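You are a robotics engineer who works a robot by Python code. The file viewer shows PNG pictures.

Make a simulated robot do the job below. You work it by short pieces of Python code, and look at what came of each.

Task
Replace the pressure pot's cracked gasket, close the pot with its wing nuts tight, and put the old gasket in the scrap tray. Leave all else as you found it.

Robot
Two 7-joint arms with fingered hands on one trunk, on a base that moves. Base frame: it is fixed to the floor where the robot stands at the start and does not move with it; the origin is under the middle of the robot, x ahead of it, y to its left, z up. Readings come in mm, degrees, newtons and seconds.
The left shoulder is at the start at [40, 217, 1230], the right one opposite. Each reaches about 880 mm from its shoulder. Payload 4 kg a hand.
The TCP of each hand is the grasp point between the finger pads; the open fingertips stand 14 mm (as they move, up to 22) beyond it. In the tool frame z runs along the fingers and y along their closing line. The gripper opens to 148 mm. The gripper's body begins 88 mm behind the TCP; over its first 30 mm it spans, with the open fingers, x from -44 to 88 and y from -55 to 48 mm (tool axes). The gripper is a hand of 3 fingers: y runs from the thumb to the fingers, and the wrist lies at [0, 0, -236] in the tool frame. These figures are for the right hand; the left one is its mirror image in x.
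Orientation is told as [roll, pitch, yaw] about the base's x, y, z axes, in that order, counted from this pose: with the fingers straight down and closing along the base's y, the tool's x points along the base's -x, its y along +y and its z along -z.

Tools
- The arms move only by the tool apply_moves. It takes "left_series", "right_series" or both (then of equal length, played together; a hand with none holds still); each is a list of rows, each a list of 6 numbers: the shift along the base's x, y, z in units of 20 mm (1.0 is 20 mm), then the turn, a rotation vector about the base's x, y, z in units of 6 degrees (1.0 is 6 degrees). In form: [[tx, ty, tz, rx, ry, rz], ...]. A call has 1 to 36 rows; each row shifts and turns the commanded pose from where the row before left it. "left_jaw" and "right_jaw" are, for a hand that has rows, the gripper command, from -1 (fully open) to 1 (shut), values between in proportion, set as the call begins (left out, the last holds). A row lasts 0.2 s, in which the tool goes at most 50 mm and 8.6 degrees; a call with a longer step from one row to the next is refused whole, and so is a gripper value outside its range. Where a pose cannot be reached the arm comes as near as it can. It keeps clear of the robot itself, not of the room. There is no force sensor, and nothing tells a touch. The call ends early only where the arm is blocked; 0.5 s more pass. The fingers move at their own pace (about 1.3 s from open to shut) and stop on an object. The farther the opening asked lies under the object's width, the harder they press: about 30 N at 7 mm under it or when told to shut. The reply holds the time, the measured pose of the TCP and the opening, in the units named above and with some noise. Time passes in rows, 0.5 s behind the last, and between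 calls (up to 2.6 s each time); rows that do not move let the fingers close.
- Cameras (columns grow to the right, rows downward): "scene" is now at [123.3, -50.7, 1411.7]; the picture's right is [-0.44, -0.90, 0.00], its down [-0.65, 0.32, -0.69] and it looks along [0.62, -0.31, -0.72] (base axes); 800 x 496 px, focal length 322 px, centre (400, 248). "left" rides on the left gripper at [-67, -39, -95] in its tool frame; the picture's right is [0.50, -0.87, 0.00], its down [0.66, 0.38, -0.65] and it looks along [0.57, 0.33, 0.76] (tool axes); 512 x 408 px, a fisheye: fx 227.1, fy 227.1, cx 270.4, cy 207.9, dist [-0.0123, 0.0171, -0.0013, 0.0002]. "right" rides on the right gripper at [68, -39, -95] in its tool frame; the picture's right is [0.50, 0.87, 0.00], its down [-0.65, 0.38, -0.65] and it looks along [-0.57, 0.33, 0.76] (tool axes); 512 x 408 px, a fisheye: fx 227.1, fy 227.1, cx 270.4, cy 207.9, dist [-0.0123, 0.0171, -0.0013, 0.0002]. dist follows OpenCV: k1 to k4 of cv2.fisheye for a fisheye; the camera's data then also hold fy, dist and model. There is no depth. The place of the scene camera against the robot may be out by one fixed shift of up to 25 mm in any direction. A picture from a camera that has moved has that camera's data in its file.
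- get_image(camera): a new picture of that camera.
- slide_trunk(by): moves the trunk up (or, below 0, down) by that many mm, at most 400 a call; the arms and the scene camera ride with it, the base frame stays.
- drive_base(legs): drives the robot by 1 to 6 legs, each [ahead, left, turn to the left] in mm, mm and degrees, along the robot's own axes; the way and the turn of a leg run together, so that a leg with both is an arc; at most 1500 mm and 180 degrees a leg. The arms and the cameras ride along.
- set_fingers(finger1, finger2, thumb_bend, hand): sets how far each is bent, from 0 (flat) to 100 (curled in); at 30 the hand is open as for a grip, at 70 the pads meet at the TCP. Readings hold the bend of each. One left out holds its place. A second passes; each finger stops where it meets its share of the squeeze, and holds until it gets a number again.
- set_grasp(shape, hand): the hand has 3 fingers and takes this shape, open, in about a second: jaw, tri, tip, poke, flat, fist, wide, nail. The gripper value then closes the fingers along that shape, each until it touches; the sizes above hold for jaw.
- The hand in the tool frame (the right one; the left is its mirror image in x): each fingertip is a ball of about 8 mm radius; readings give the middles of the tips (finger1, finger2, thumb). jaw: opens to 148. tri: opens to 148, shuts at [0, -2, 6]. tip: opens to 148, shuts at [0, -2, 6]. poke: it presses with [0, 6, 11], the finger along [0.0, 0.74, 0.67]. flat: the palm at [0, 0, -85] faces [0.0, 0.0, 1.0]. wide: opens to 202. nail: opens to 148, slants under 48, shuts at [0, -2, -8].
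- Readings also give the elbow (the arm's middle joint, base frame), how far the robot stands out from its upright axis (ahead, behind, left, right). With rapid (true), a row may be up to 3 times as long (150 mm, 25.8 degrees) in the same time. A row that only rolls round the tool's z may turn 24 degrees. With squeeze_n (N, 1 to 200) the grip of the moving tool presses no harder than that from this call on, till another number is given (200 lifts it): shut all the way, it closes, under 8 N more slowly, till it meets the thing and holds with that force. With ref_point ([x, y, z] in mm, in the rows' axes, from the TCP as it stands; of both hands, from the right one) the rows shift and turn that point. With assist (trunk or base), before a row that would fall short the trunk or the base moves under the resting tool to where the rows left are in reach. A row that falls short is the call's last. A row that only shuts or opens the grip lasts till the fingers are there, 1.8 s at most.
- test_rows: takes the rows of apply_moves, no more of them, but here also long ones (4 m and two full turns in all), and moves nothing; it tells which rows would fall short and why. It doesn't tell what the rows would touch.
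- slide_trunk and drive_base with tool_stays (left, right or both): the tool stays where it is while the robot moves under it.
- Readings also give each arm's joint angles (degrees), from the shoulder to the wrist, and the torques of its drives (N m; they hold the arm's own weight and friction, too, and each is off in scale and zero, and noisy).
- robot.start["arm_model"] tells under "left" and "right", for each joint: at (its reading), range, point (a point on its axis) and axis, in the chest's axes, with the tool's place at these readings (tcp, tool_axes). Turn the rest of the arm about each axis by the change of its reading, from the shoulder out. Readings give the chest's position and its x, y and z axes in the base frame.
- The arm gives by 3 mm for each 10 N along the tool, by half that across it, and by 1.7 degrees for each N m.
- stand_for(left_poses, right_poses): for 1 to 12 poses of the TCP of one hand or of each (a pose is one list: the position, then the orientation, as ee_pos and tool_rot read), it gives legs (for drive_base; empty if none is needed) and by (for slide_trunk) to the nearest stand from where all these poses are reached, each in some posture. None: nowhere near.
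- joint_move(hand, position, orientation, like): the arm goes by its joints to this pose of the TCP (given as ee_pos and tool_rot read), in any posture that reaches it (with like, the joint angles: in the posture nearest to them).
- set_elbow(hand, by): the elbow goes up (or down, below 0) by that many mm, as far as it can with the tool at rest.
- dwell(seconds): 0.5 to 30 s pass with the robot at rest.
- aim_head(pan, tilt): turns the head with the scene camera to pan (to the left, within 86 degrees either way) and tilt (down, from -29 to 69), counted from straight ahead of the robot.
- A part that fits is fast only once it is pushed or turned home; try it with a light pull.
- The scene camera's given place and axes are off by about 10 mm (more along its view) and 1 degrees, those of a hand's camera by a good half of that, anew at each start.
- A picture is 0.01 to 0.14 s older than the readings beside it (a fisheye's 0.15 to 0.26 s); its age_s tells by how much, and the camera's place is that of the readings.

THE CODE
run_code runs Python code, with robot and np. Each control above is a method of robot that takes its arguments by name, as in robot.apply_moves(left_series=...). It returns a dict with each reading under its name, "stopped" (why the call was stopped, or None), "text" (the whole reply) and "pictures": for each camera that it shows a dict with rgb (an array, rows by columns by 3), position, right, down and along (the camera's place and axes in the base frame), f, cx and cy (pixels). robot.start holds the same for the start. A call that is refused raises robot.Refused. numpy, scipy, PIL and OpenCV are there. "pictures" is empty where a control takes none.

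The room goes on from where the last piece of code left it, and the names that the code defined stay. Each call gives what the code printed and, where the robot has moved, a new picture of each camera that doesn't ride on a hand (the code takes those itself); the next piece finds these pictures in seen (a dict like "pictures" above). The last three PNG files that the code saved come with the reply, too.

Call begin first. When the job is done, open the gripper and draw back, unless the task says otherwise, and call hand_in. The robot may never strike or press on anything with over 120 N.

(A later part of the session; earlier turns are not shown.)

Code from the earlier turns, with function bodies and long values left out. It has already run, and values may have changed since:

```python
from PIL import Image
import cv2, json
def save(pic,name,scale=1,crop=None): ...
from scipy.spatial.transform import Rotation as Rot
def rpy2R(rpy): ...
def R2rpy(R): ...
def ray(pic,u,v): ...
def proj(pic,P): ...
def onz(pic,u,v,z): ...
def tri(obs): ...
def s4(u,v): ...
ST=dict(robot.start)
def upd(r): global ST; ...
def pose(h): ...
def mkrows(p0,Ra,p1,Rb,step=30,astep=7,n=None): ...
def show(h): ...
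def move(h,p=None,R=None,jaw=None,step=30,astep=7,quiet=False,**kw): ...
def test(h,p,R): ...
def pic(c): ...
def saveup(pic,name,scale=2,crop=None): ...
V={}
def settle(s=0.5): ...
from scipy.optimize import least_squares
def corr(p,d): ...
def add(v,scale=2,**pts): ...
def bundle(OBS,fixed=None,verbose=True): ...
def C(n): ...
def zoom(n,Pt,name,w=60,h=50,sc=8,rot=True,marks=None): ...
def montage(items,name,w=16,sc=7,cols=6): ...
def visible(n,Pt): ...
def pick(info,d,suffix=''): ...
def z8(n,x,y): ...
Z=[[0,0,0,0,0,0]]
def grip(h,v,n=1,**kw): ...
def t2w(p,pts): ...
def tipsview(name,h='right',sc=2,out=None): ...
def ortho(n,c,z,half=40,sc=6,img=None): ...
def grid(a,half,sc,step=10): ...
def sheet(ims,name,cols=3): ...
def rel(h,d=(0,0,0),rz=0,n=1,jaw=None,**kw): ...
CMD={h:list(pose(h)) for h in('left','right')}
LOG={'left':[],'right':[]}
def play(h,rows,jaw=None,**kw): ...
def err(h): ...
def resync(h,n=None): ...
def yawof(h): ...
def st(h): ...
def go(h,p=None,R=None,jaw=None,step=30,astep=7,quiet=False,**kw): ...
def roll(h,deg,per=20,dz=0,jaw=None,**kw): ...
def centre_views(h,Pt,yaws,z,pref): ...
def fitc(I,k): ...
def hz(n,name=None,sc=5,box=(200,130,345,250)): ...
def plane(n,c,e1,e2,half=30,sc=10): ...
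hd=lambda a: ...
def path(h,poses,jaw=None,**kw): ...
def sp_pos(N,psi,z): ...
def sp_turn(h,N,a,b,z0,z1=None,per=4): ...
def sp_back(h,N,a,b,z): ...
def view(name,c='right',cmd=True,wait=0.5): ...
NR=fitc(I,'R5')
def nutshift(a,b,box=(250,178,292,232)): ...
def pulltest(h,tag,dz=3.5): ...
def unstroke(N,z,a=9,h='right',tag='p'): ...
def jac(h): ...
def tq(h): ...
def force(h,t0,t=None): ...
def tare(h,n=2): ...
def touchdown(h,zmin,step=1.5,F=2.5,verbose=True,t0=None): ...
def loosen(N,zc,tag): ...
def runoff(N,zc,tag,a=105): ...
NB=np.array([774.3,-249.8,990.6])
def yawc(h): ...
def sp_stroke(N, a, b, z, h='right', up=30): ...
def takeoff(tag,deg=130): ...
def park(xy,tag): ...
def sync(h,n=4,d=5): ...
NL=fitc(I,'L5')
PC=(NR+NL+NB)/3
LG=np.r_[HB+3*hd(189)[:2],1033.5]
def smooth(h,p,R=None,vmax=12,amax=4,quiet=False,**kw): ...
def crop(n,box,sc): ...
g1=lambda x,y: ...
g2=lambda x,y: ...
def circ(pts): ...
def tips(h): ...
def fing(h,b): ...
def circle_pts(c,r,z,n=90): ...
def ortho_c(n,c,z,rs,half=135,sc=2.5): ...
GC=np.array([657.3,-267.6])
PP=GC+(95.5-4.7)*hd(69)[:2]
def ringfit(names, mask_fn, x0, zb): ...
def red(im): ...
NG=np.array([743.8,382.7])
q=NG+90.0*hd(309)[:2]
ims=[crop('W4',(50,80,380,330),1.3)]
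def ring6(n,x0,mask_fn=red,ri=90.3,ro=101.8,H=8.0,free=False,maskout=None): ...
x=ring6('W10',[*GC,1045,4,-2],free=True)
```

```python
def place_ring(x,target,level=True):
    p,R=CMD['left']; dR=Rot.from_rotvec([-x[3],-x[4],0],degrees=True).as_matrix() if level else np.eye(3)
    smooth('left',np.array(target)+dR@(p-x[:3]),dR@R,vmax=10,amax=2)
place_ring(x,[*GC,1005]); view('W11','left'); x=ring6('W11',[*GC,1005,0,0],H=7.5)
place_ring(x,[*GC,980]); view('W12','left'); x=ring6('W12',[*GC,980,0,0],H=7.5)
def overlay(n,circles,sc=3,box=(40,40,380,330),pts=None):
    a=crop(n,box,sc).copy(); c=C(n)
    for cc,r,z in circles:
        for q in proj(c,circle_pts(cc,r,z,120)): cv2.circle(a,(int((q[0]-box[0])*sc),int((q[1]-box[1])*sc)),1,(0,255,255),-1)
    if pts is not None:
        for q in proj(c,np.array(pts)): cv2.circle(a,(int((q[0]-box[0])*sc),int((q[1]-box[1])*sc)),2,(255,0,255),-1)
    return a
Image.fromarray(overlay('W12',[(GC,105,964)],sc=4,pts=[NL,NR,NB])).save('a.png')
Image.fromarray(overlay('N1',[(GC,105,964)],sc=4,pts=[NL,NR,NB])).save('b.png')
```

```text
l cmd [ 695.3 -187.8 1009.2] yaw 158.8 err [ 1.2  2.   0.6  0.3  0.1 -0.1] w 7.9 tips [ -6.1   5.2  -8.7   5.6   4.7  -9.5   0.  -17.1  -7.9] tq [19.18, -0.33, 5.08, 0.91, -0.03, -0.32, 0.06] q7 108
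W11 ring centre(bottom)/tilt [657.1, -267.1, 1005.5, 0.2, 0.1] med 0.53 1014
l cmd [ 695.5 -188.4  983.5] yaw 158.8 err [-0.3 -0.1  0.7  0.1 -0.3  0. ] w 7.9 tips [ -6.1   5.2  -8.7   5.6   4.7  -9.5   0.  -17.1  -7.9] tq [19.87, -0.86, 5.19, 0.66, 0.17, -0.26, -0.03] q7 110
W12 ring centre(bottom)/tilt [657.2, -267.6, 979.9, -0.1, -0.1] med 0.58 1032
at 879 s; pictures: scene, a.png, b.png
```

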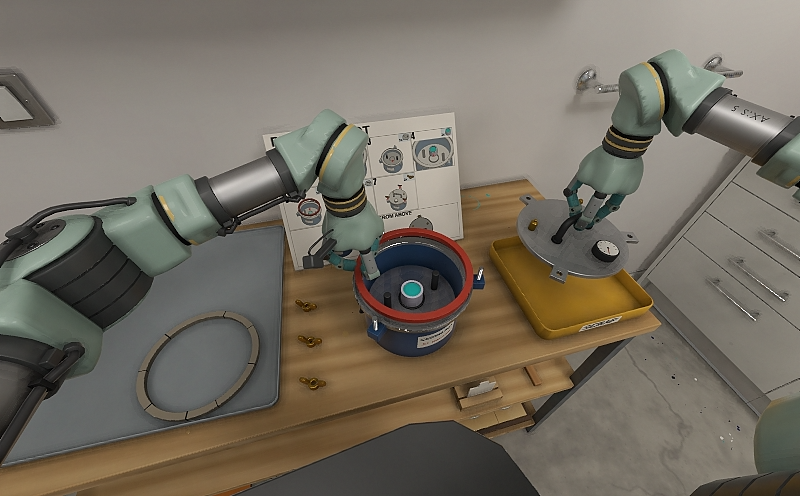

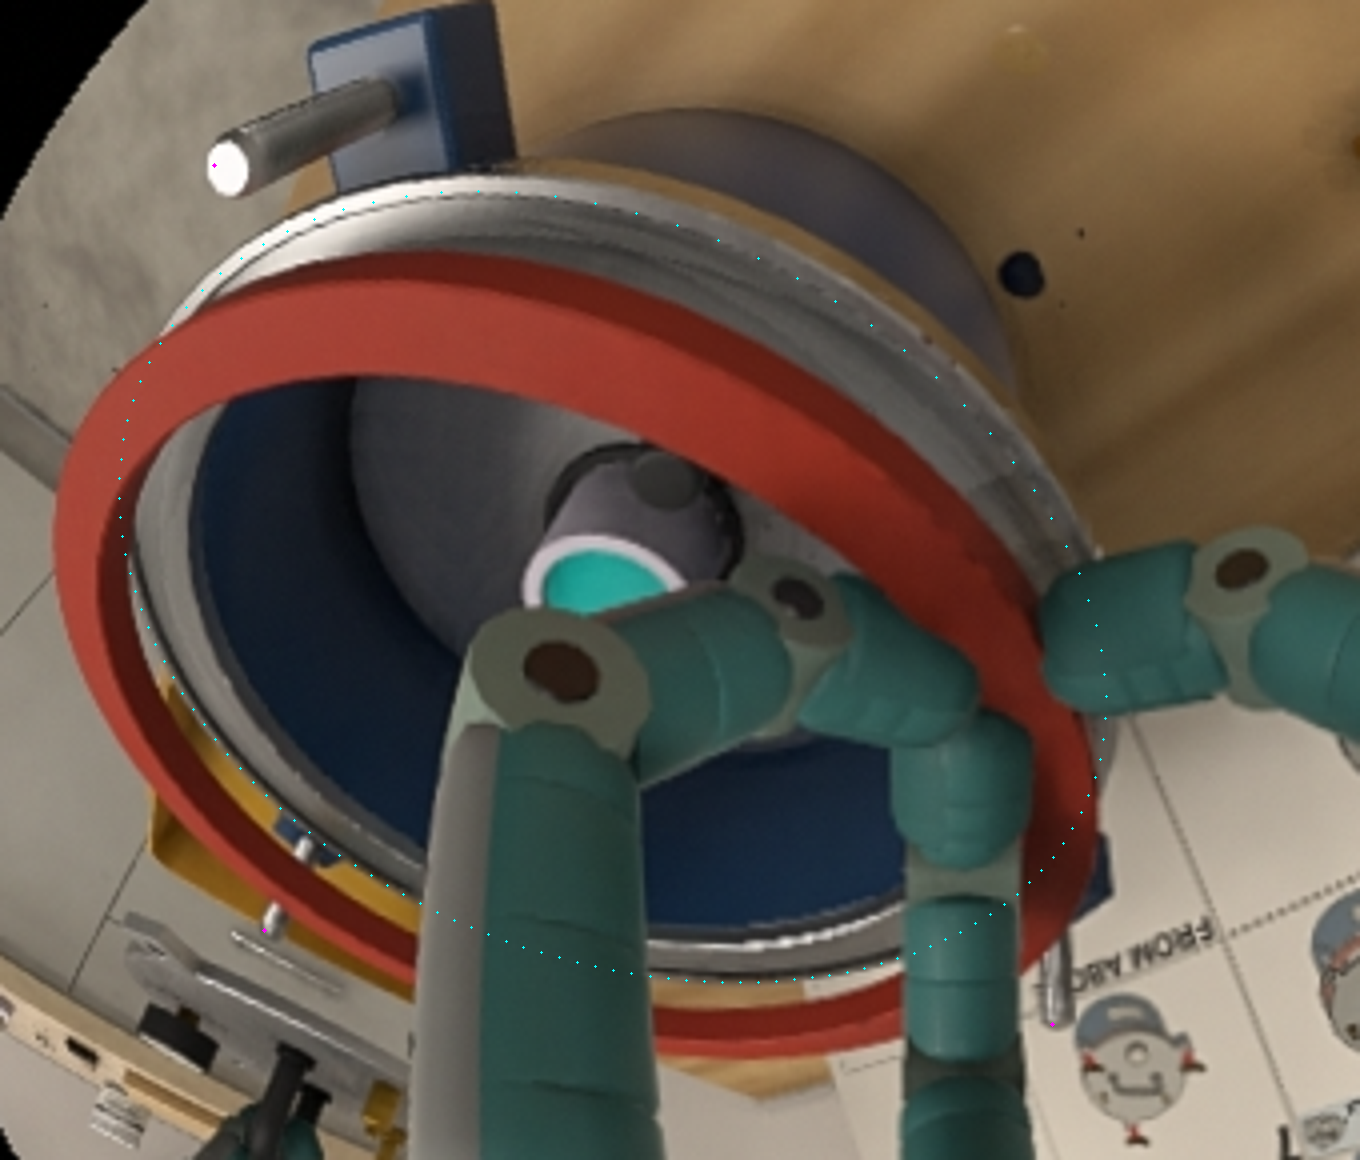

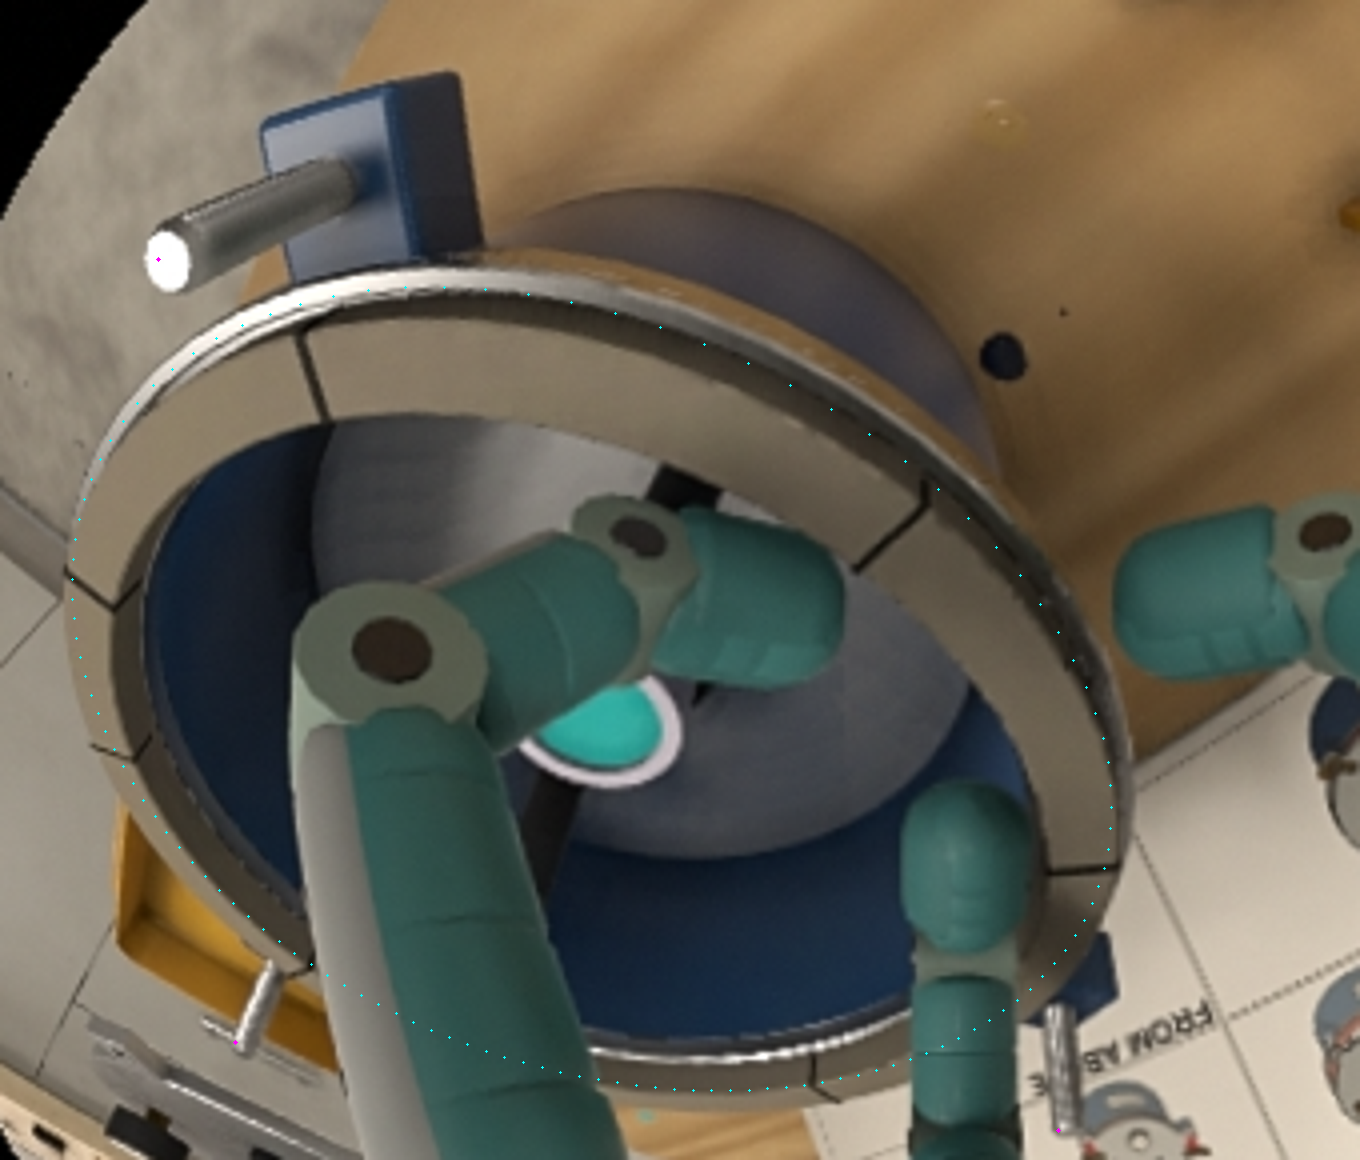

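```python
RB=118.6
def studs(c,th,z): return np.array([[*(np.array(c[:2])+RB*hd(th+a)[:2]),z] for a in(120,240,0)])
print([np.linalg.norm(N[:2]-PC[:2]) for N in(NL,NR,NB)])
def potfit(obs):
    def res(x):
        S_=dict(zip('LRB',studs(x[:2],x[2],x[3]))); return np.r_[np.ravel([proj(C(n),S_[k])[0]-[u,v] for n,k,u,v in obs]),(x[3]-990.6)/3]
    s=least_squares(res,[*PC[:2],9,990.6]); print('pot',np.round(s.x,2).tolist(),s.fun); return s.x
pf=potfit([('W12',k,40+u/4,40+v/4) for k,(u,v) in dict(L=(229,168),R=(273,931),B=(1057,1021)).items()])
place_ring(x,[*pf[:2],972],level=False); view('W13','left'); x=ring6('W13',[*GC,972,0,0],H=7.5)
Image.fromarray(overlay('W13',[(pf,105,964)],sc=4,pts=studs(pf,pf[2],pf[3]))).save('a.png')
```

```text
[np.float64(119.07780258369432), np.float64(119.3489006802283), np.float64(119.17828927723534)]
pot [658.0, -267.72, 9.03, 989.81] [-0.   0.  -0.1 -0.   0.1  0.  -0.3]
l cmd [ 696.3 -188.5  975.6] yaw 158.8 err [-1.1  1.2 -1.6  0.1 -0.2  0. ] w 7.9 tips [ -6.1   5.2  -8.7   5.6   4.7  -9.5   0.  -17.1  -7.9] tq [19.26, -1.71, 4.89, 0.94, 0.0, -0.36, 0.05] q7 110
W13 ring centre(bottom)/tilt [657.9, -267.6, 971.7, 0.0, 0.0] med 0.63 1055
at 881 s; pictures: scene, a.png
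```

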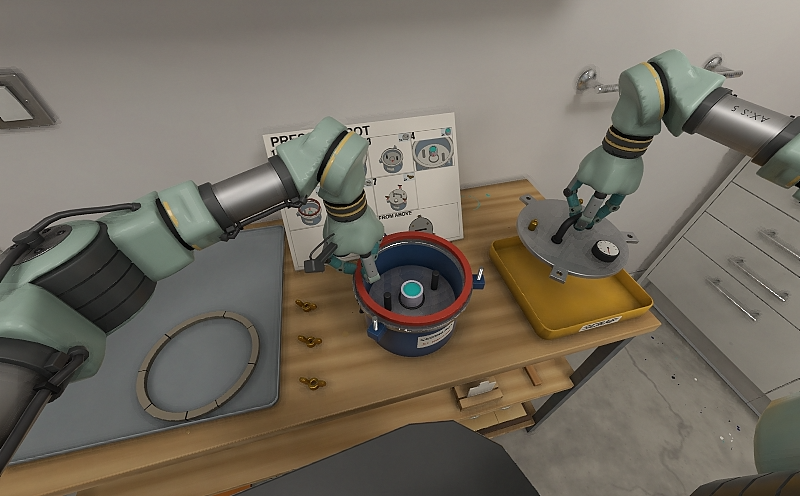

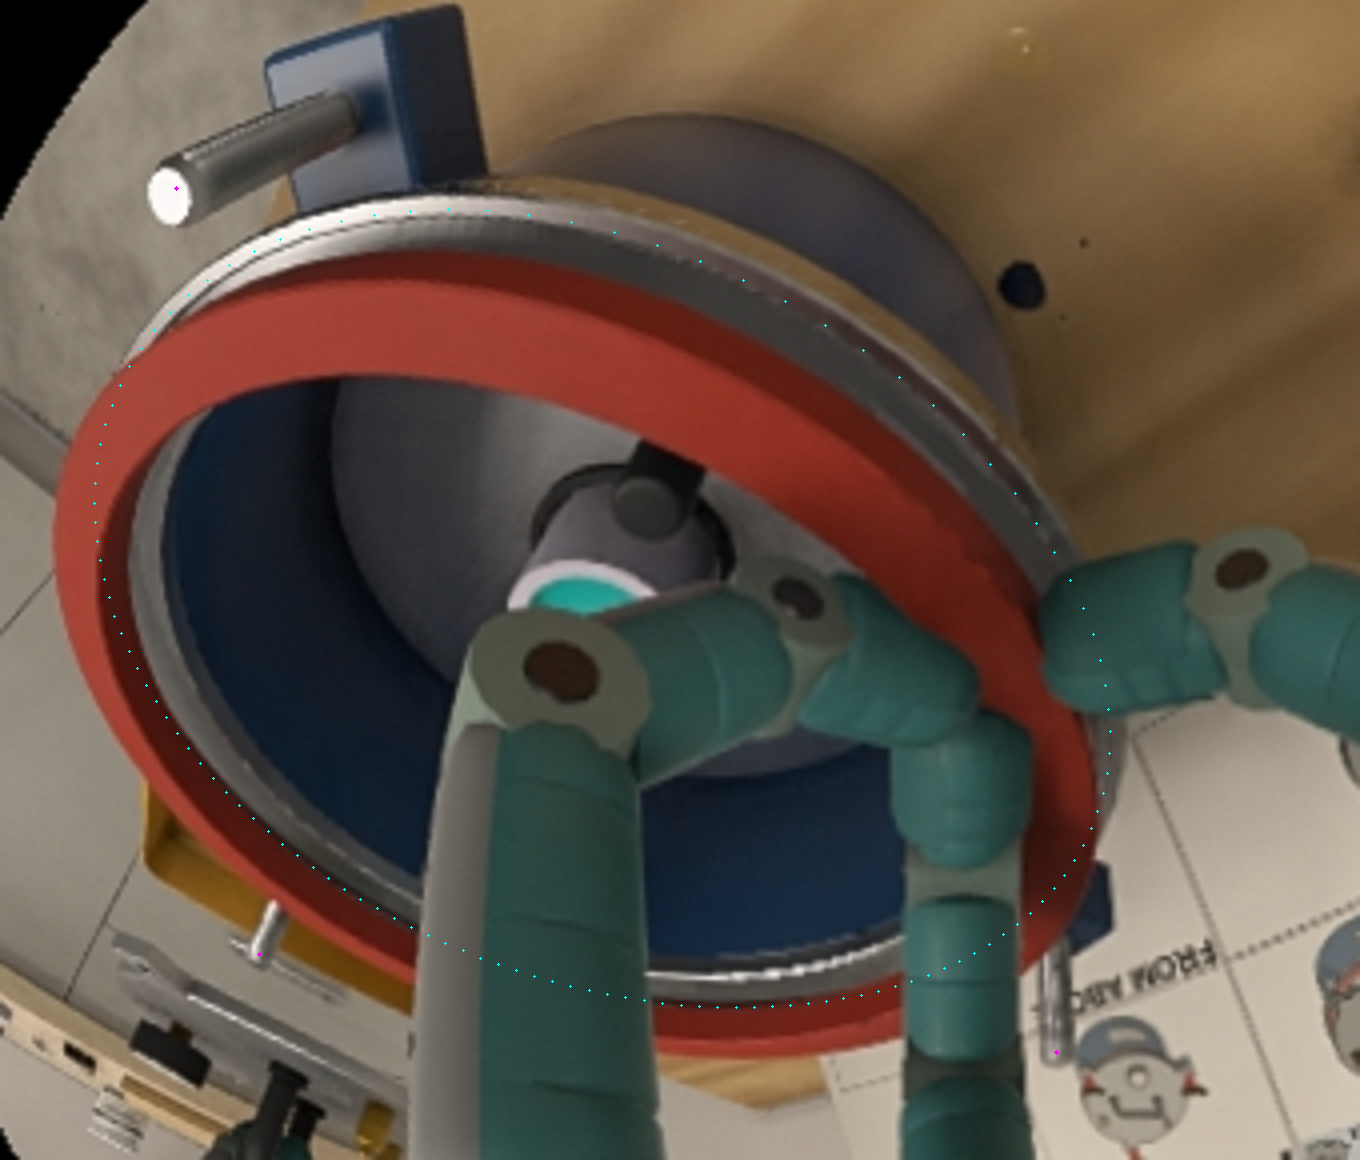

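```python
touchdown('left',960,step=1.2,F=3.0); view('W14','left'); x=ring6('W14',[*GC,964,0,0],H=7.5)
Image.fromarray(overlay('W14',[(pf,105,964)],sc=4,pts=studs(pf,pf[2],pf[3]))).save('a.png')
```

```text
z 973.2 F [-0.6  0.3  0.8] ez 0.2
z 972.0 F [-0.4  0.4  0.4] ez 0.3
z 970.8 F [-0.4  0.4  1.1] ez 1.0
z 969.6 F [-0.4  0.5  0.7] ez -0.1
z 968.4 F [-0.4  0.3  0.5] ez 0.0
z 967.2 F [-0.9  0.8  2.5] ez 0.8
z 966.0 F [-0.2  0.3  3.3] ez 2.5
W14 ring centre(bottom)/tilt [657.7, -267.8, 961.9, -0.1, -0.3] med 0.55 1033
at 886 s; pictures: scene, a.png
```

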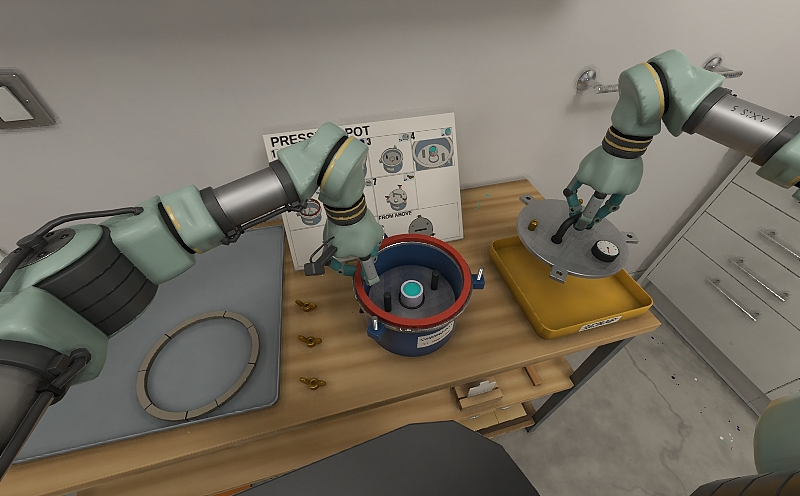

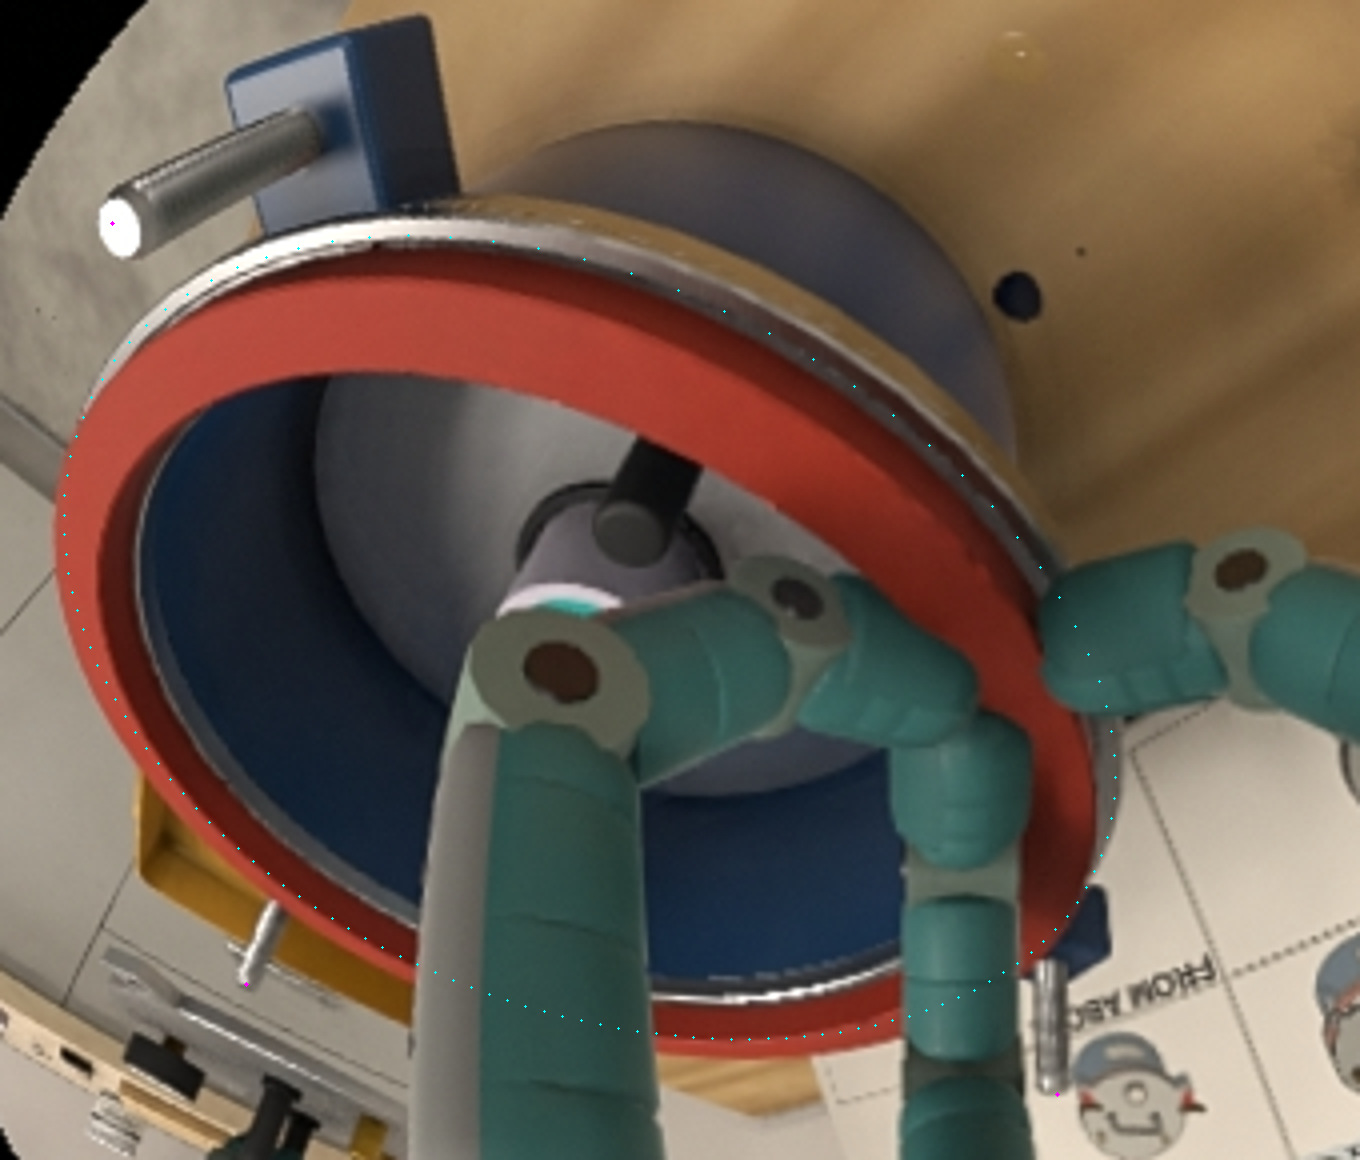

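```python
rel('left',(0,0,1.0)); play('left',Z,0.7); play('left',Z,0.42); print(ST['left_grip_width'])
rel('left',(0,0,50),n=5)
go('left',[PC[0],PC[1],1025],150,step=15,quiet=True)
upd(robot.set_grasp(shape='jaw',hand='left')); play('left',Z,-0.8); sync('left',4)
go('left',[PC[0],PC[1],1015],150,step=10)
view('X3','left'); roll('left',-60); view('X4','left'); roll('left',-60); view('X5','left')
for n in['X3','X4','X5']: ring6(n,[*GC,964,0,0],H=7.5)
sheet([crop(n,(130,0,430,270),1.5) for n in['G3','G4','G5','X3','X4','X5']],'a.png',3)
sheet([ortho_c(n,GC,966,[105]) for n in['G4','X4','G5','X5']],'o.png',2)
```

```text
41.9
resync left [-0.14, 0.92, -0.47, 0.11, -0.01, 0.4]
l cmd [ 656.6 -268.3 1015. ] yaw 150.0 err [-0.5 -0.2  1.5  0.2  0.3 -0.1] w 131.6 tips [-65.1  38.8   6.3  63.6  37.9   6.4   0.1 -74.8   5.7] tq [17.41, -0.41, 4.35, 0.4, -0.06, -0.28, 0.05] q7 101
X3 ring centre(bottom)/tilt [658.7, -266.4, 961.3, -0.7, 0.1] med 0.36 1200
X4 ring centre(bottom)/tilt [658.2, -267.8, 961.3, -0.9, -0.2] med 0.41 1209
X5 ring centre(bottom)/tilt [658.8, -270.0, 961.6, 0.8, -0.0] med 0.38 1249
at 902 s; pictures: scene, a.png, o.png
```

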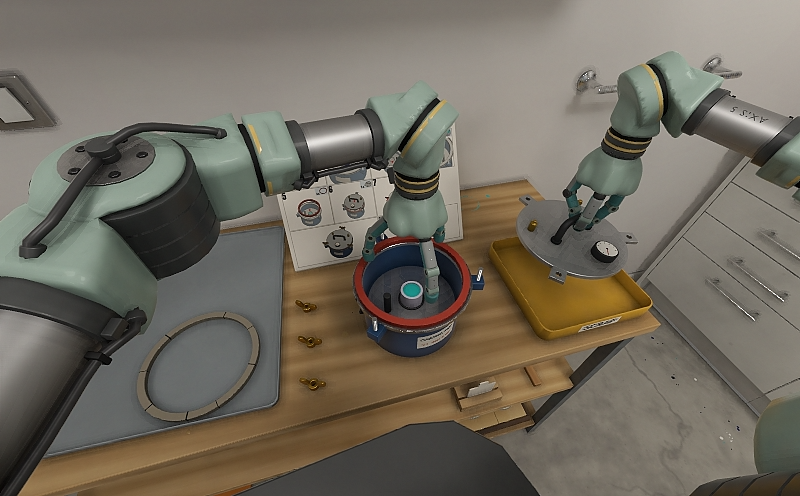

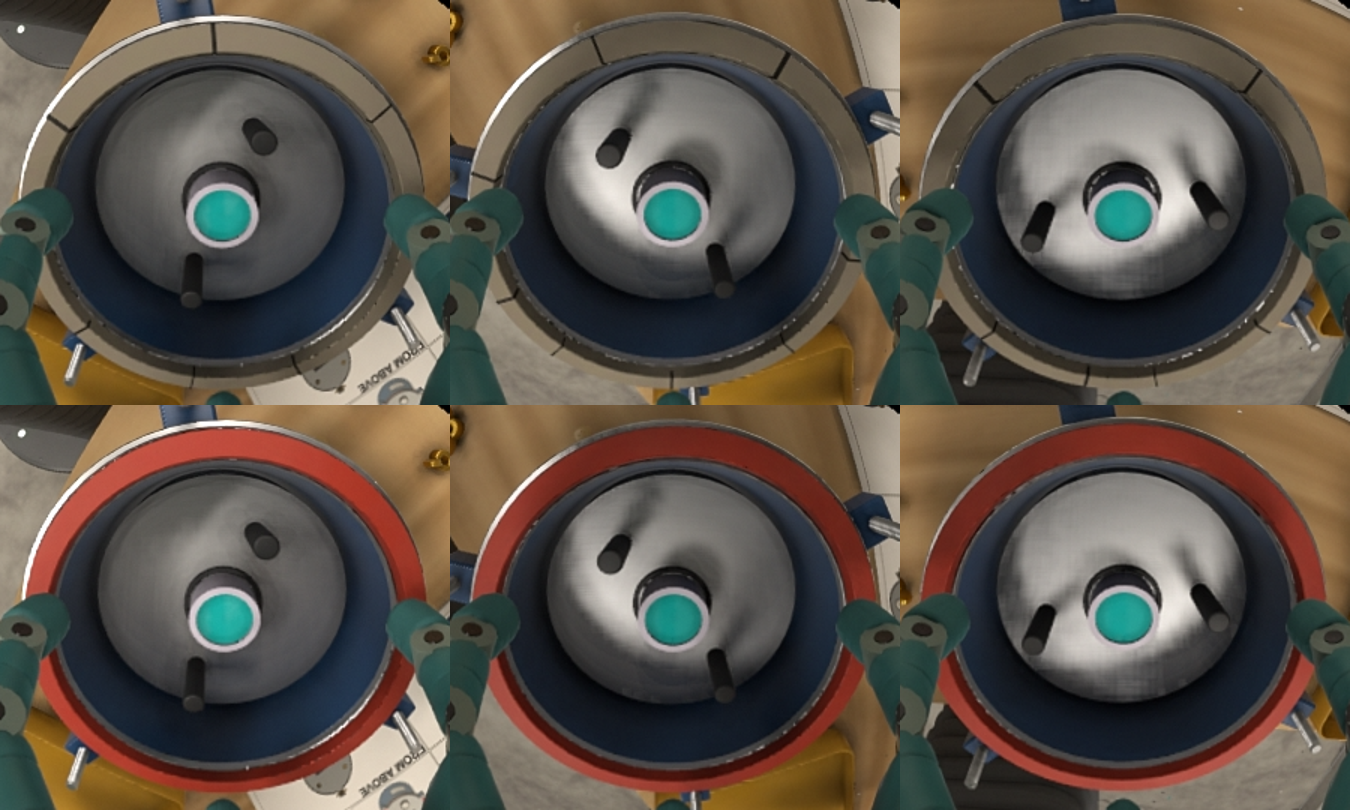

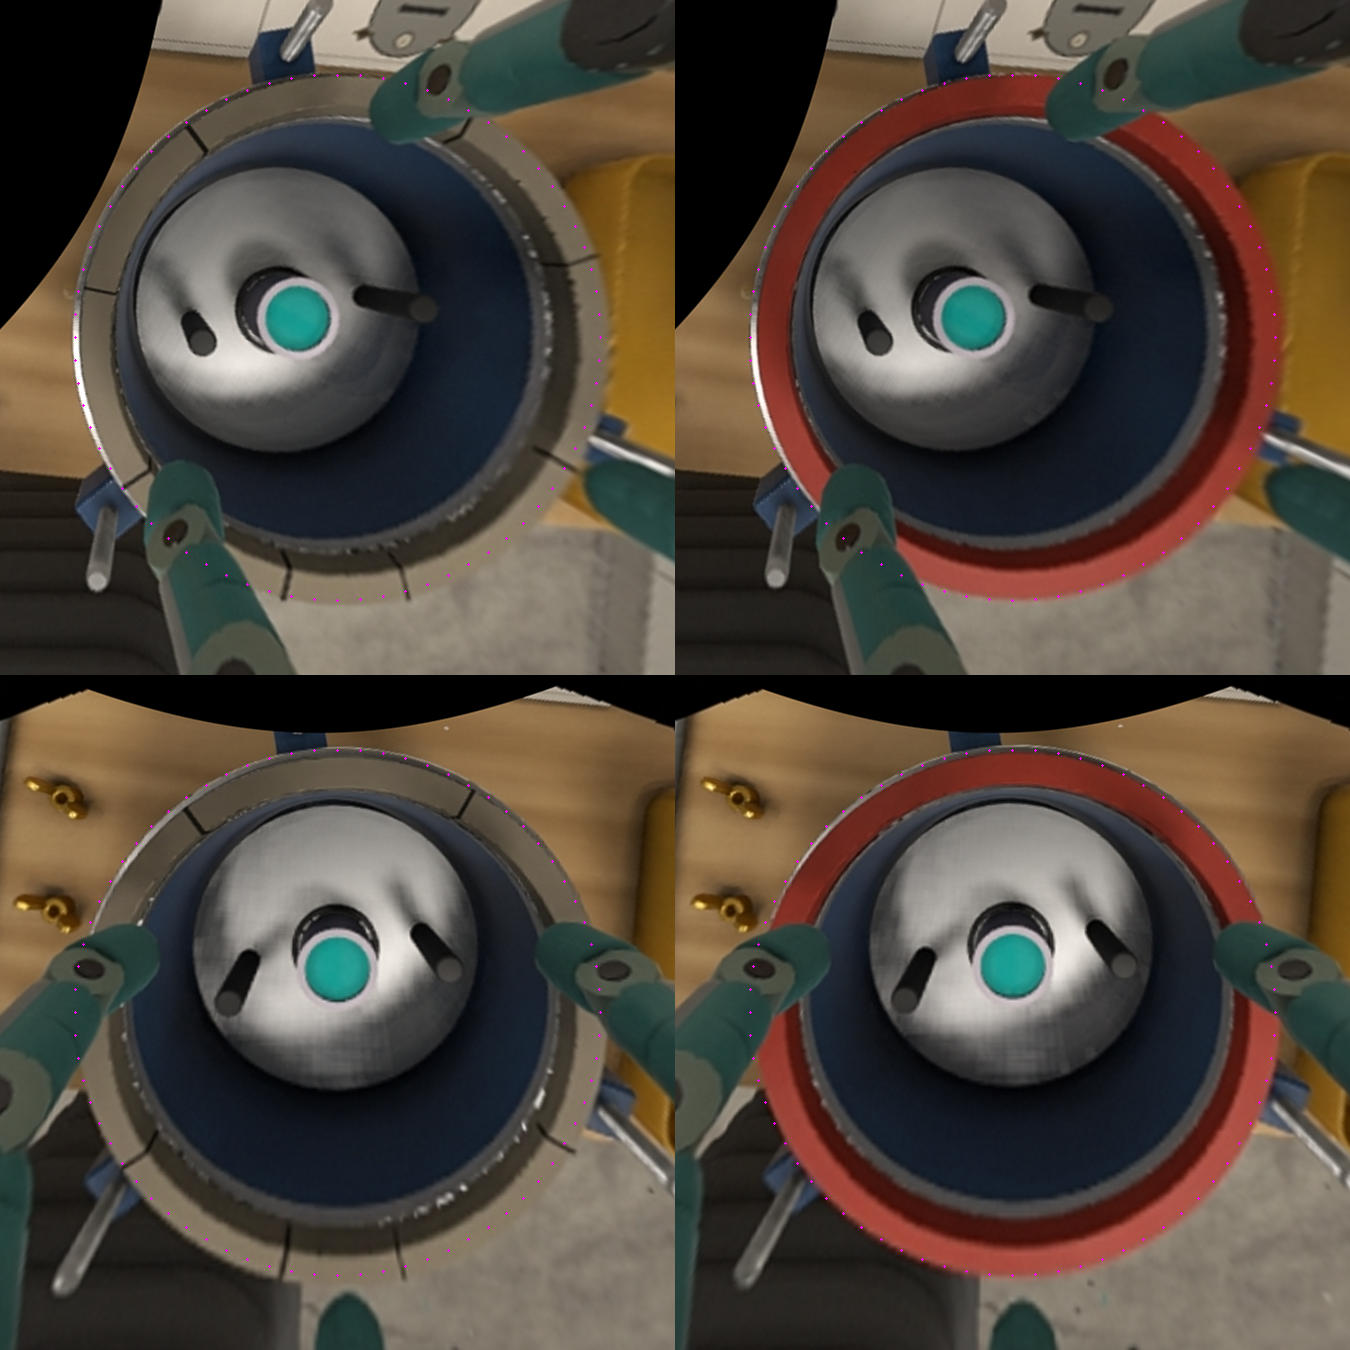

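```python
roll('left',9); upd(robot.set_grasp(shape='wide',hand='left')); play('left',Z,-0.74); settle(); print(tips('left'))
go('left',[658,-268,988],39,step=8)
touchdown('left',972,F=9); print(tips('left'))
rel('left',(0,0,40),n=4); upd(robot.set_grasp(shape='jaw',hand='left')); play('left',Z,-0.8)
go('left',[PC[0],PC[1],1015],30,step=10); view('X6','left'); ring6('X6',[*GC,964,0,0],H=7.5)
sheet([crop(n,(130,0,430,270),2.2) for n in['X5','X6']],'a.png',2)
```

```text
r [95.5 96.2 95.6] z [-1.6 -1.7 -3.4] bend [19.0, 18.0, 14.0]
l cmd [ 658. -268.  988.] yaw 39.0 err [ 1.1  0.2 -0.2  0.2  0.1 -0.3] w 173.5 tips [-83.2  46.8  -1.6  83.   48.6  -1.7  -0.2 -95.6  -3.4] tq [17.61, 0.01, 4.04, -0.69, 0.0, -0.28, -0.06] q7 -4
z 985.0 F [-0.2  0.7  1. ] ez 0.0
z 983.5 F [0.5 0.3 0.1] ez -0.3
z 982.0 F [-0.3  0.6  1. ] ez 0.0
z 980.5 F [0.1 1.  1.3] ez -0.7
z 979.0 F [0.3 0.6 0.9] ez 0.4
z 977.5 F [ 0.8 -0.   2.7] ez 2.6
z 976.0 F [1.3 0.7 4.7] ez 2.9
z 974.5 F [ 1.7  1.5 12.2] ez 7.2
r [89.7 89.7 92.4] z [ 0.1  0.  -1.8] bend [24.0, 24.0, 15.0]
l cmd [ 656.6 -268.3 1015. ] yaw 30.0 err [ 1.1 -0.2  0.3  0.   0.1 -0.3] w 132.2 tips [-63.2  36.3   5.6  64.7  37.2   5.8  -0.8 -73.9   6.6] tq [17.89, 1.32, 4.55, -0.72, 0.08, -0.31, -0.03] q7 -14
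X6 ring centre(bottom)/tilt [657.8, -269.7, 962.5, 1.1, -0.0] med 0.35 1253
at 919 s; pictures: scene, a.png
```

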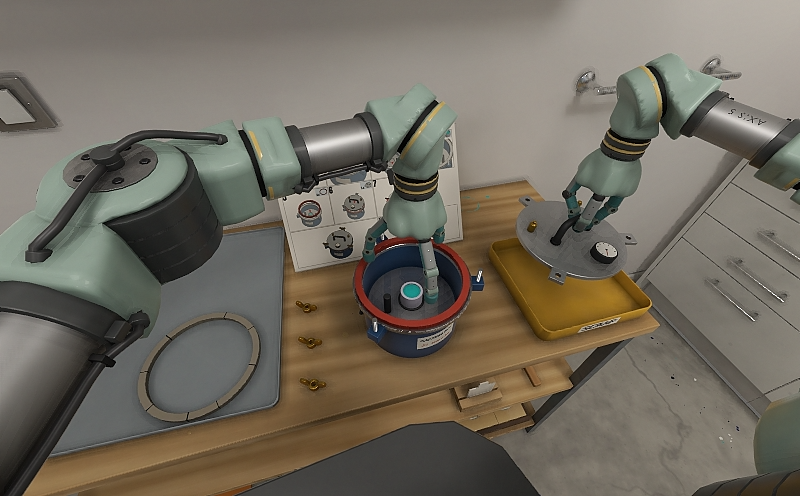

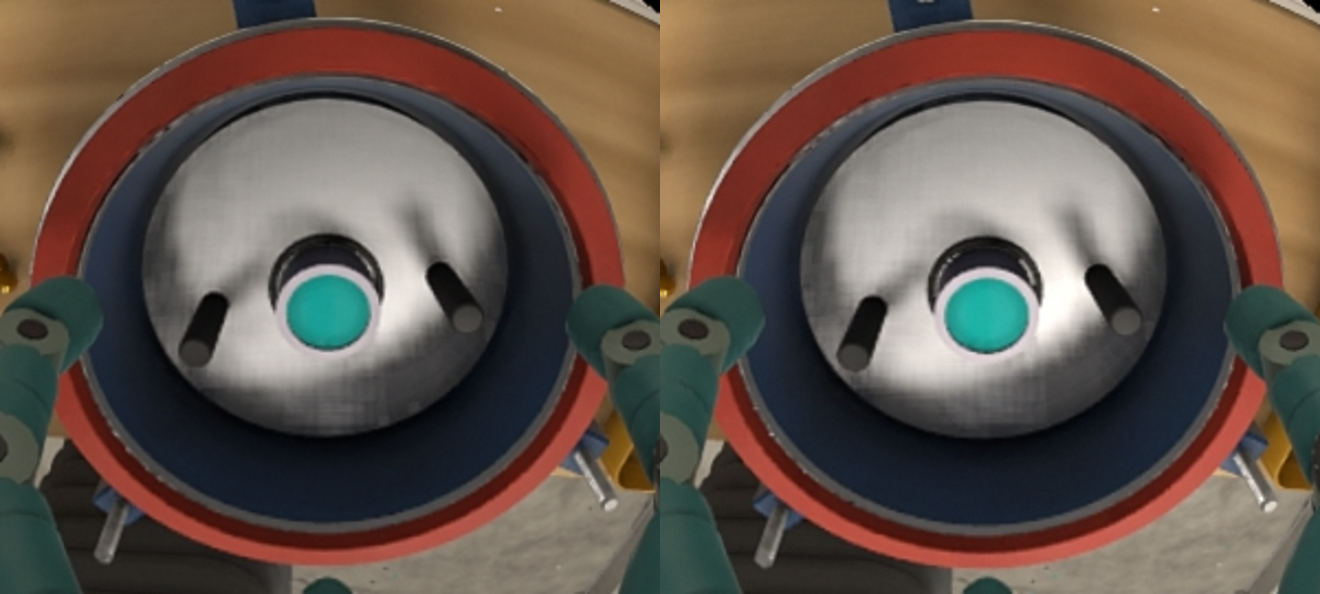

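```python
go('left',[PC[0],PC[1],1060],60,step=15,quiet=True)
go('left',[590,-20,1060],150,step=25,jaw=-1)
sync('right',4,3); view('L4'); st('right')
sheet([crop(n,b,6) for n in['L0','L4'] for b in[(75,55,155,130),(215,10,325,85)][:1]+[(365,50,445,125),(210,10,290,85)]],'a.png',3)
save(V['L4'],'b.png',2)
```

```text
l cmd [ 590.  -20. 1060.] yaw 150.0 err [ 1.8 -0.   2.1 -0.2  0.1 -0.3] w 147.5 tips [-71.3  41.4   6.4  70.8  40.4   7.   -0.7 -82.    6.5] tq [16.82, -0.37, 4.46, -0.35, 0.1, -0.08, -0.06] q7 111
resync right [0.73, 1.4, -0.28, 0.08, 0.32, -0.1]
r cmd [ 630.7 -598.6 1019.7] yaw 98.9 err [-0.1  0.5  0.1  0.1  0.  -0. ] w 8.0 tips [ 4.3 -0.3  4.7 -5.3 -0.1  5.  -0.1 -9.5  3.5] tq [13.73, -0.26, 9.06, 0.68, 0.09, -0.05, 0.02] q7 -33
at 927 s; pictures: scene, a.png, b.png
```

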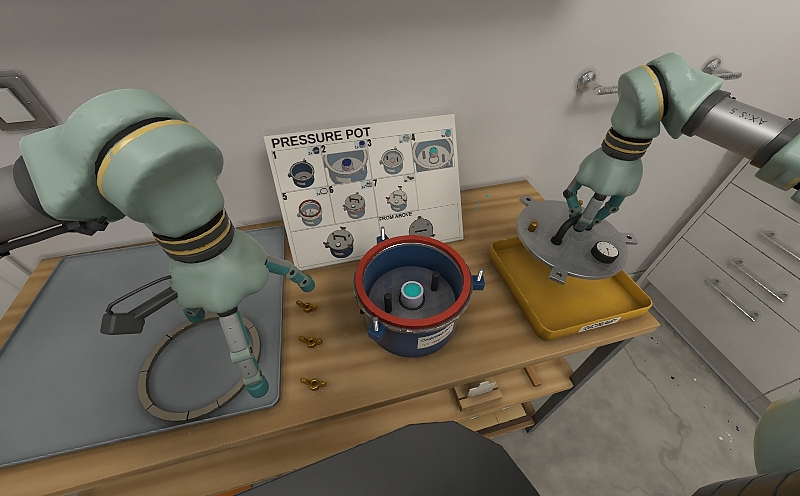

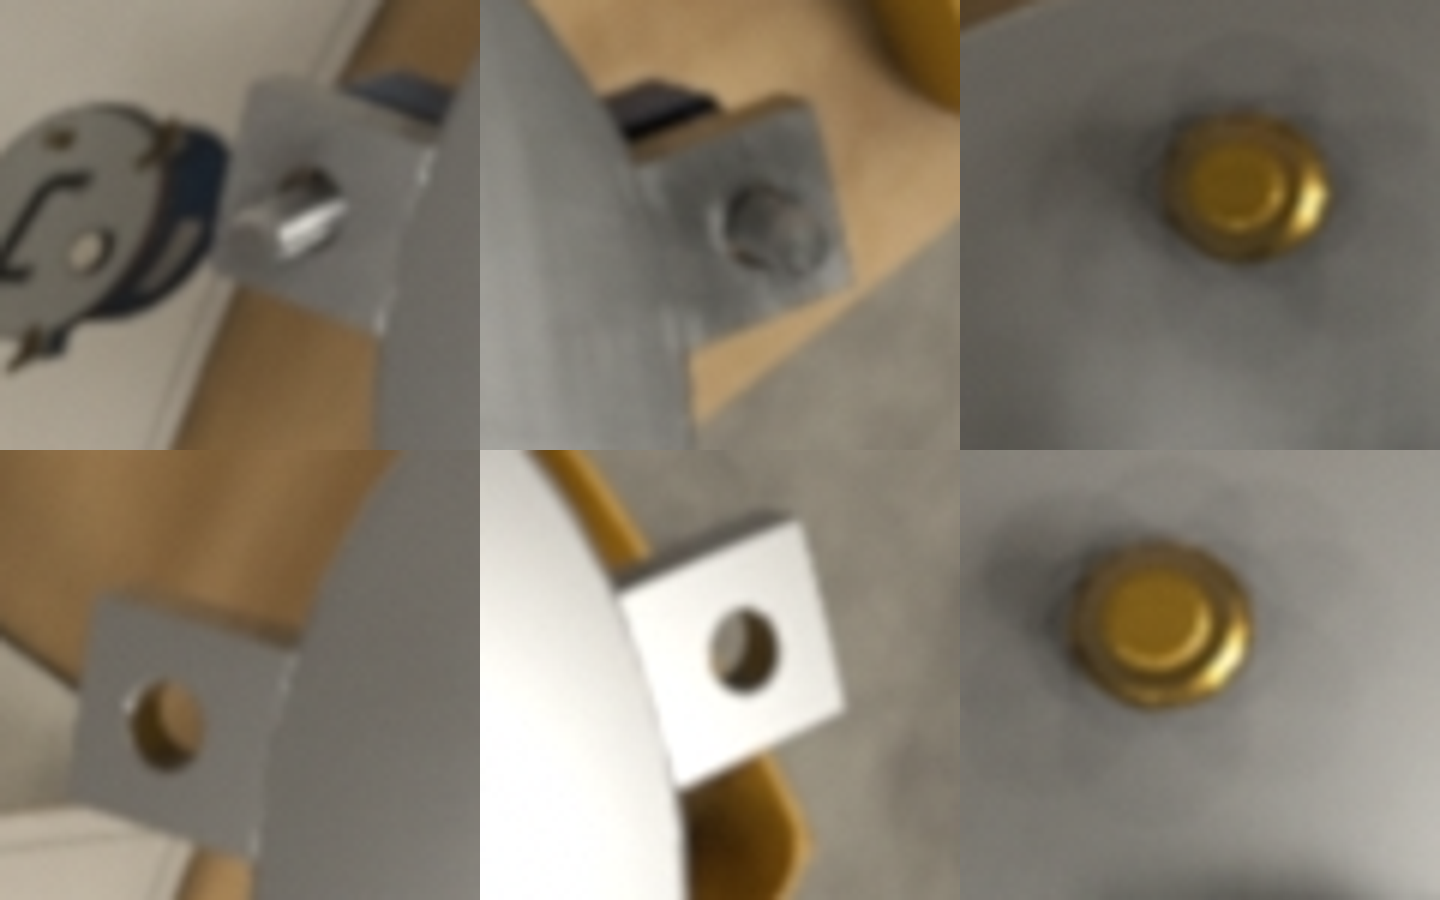

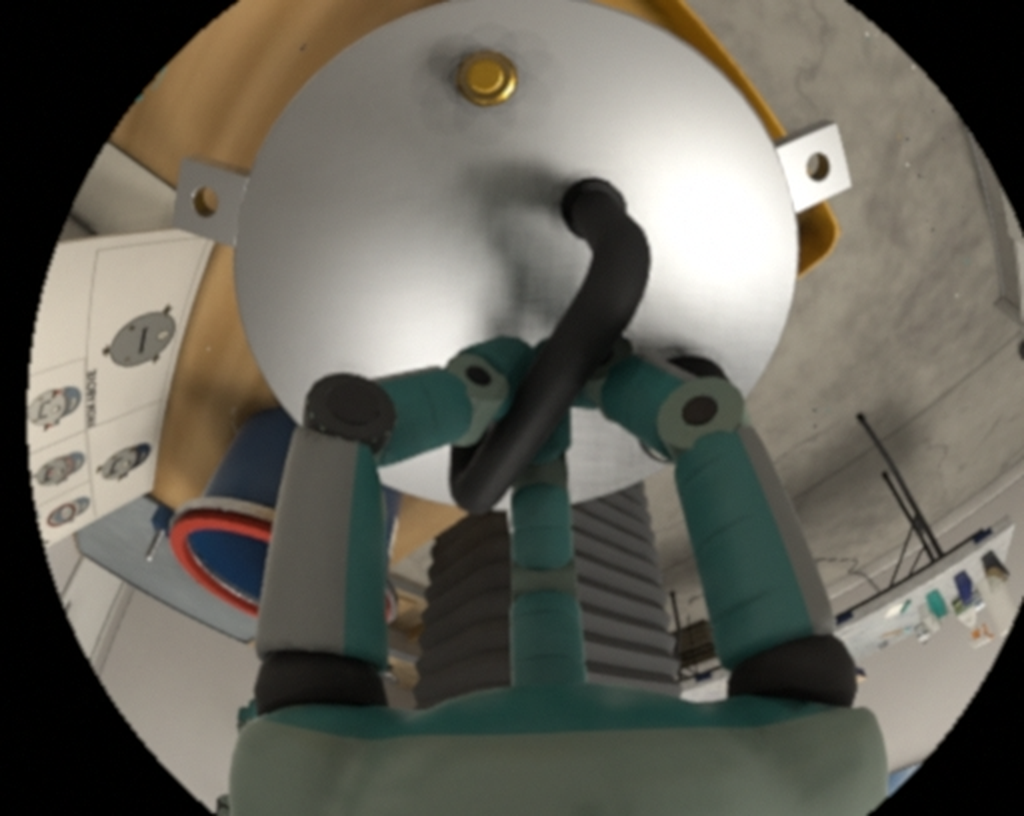

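```python
smooth('right',[630,-600,1085],99,vmax=10,quiet=True)
smooth('right',[LG[0],LG[1],1085],99,vmax=15); sync('right',4,2)
go('left',[585,-45,1030],150,step=15); sync('left',4,3)
view('M0r'); view('M0l','left',wait=0); view('M0s','scene',wait=0)
def lidpts(x):
    R=Rot.from_rotvec([x[3],x[4],0],degrees=True).as_matrix()@Rot.from_euler('z',x[5],degrees=True).as_matrix()
    d={}
    for k,a in(('B',0),('L',120),('R',240)):
        d['h'+k]=x[:3]+R@(119.2*hd(a))
        d['a'+k]=x[:3]+R@(131.7*hd(a)+12*hd(a+90)); d['b'+k]=x[:3]+R@(131.7*hd(a)-12*hd(a+90))
    return d
RB=119.2
XL=np.array([PC[0]+4,PC[1],978.5+51.5+8,0,-5,9.]); XP=np.array([657.3,-268,9,990.4])
def lidshots(tag,w=22,sc=5):
    items=[]; Lp=lidpts(XL); Sp=dict(zip('LRB',studs(XP,XP[2],XP[3])))
    for c,ks in(('r','BR'),('l','LBR'),('s','LBR')):
        for k in ks: items.append((tag+c,k,Lp['h'+k]*0.6+0.4*Sp[k]))
    return items
save(V['M0l'],'a.png',2); save(V['M0r'],'b.png',2); save(V['M0s'],'s.png',5,(330,170,510,370))
```

```text
r cmd [ 654.6 -268.6 1085. ] yaw 99.0 err [ 0.1 -0.4  0.2  0.  -0.  -0.2] w 8.0 tips [ 4.3 -0.3  4.7 -5.3 -0.1  5.  -0.1 -9.5  3.5] tq [18.6, 0.14, 8.61, 0.19, -0.01, -0.12, 0.04] q7 14
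resync right [-0.45, -0.63, -0.8, -0.02, -0.05, -0.17]
l cmd [ 585.  -45. 1030.] yaw 150.0 err [ 0.9  1.6  1.5 -0.   0.1 -0.4] w 147.5 tips [-71.3  41.4   6.4  70.8  40.4   7.   -0.7 -82.    6.5] tq [16.35, -0.47, 4.72, 0.07, -0.07, -0.26, 0.03] q7 114
resync left [0.33, 2.17, -0.48, -0.06, 0.09, -0.4]
at 945 s; pictures: scene, a.png, b.png, s.png
```

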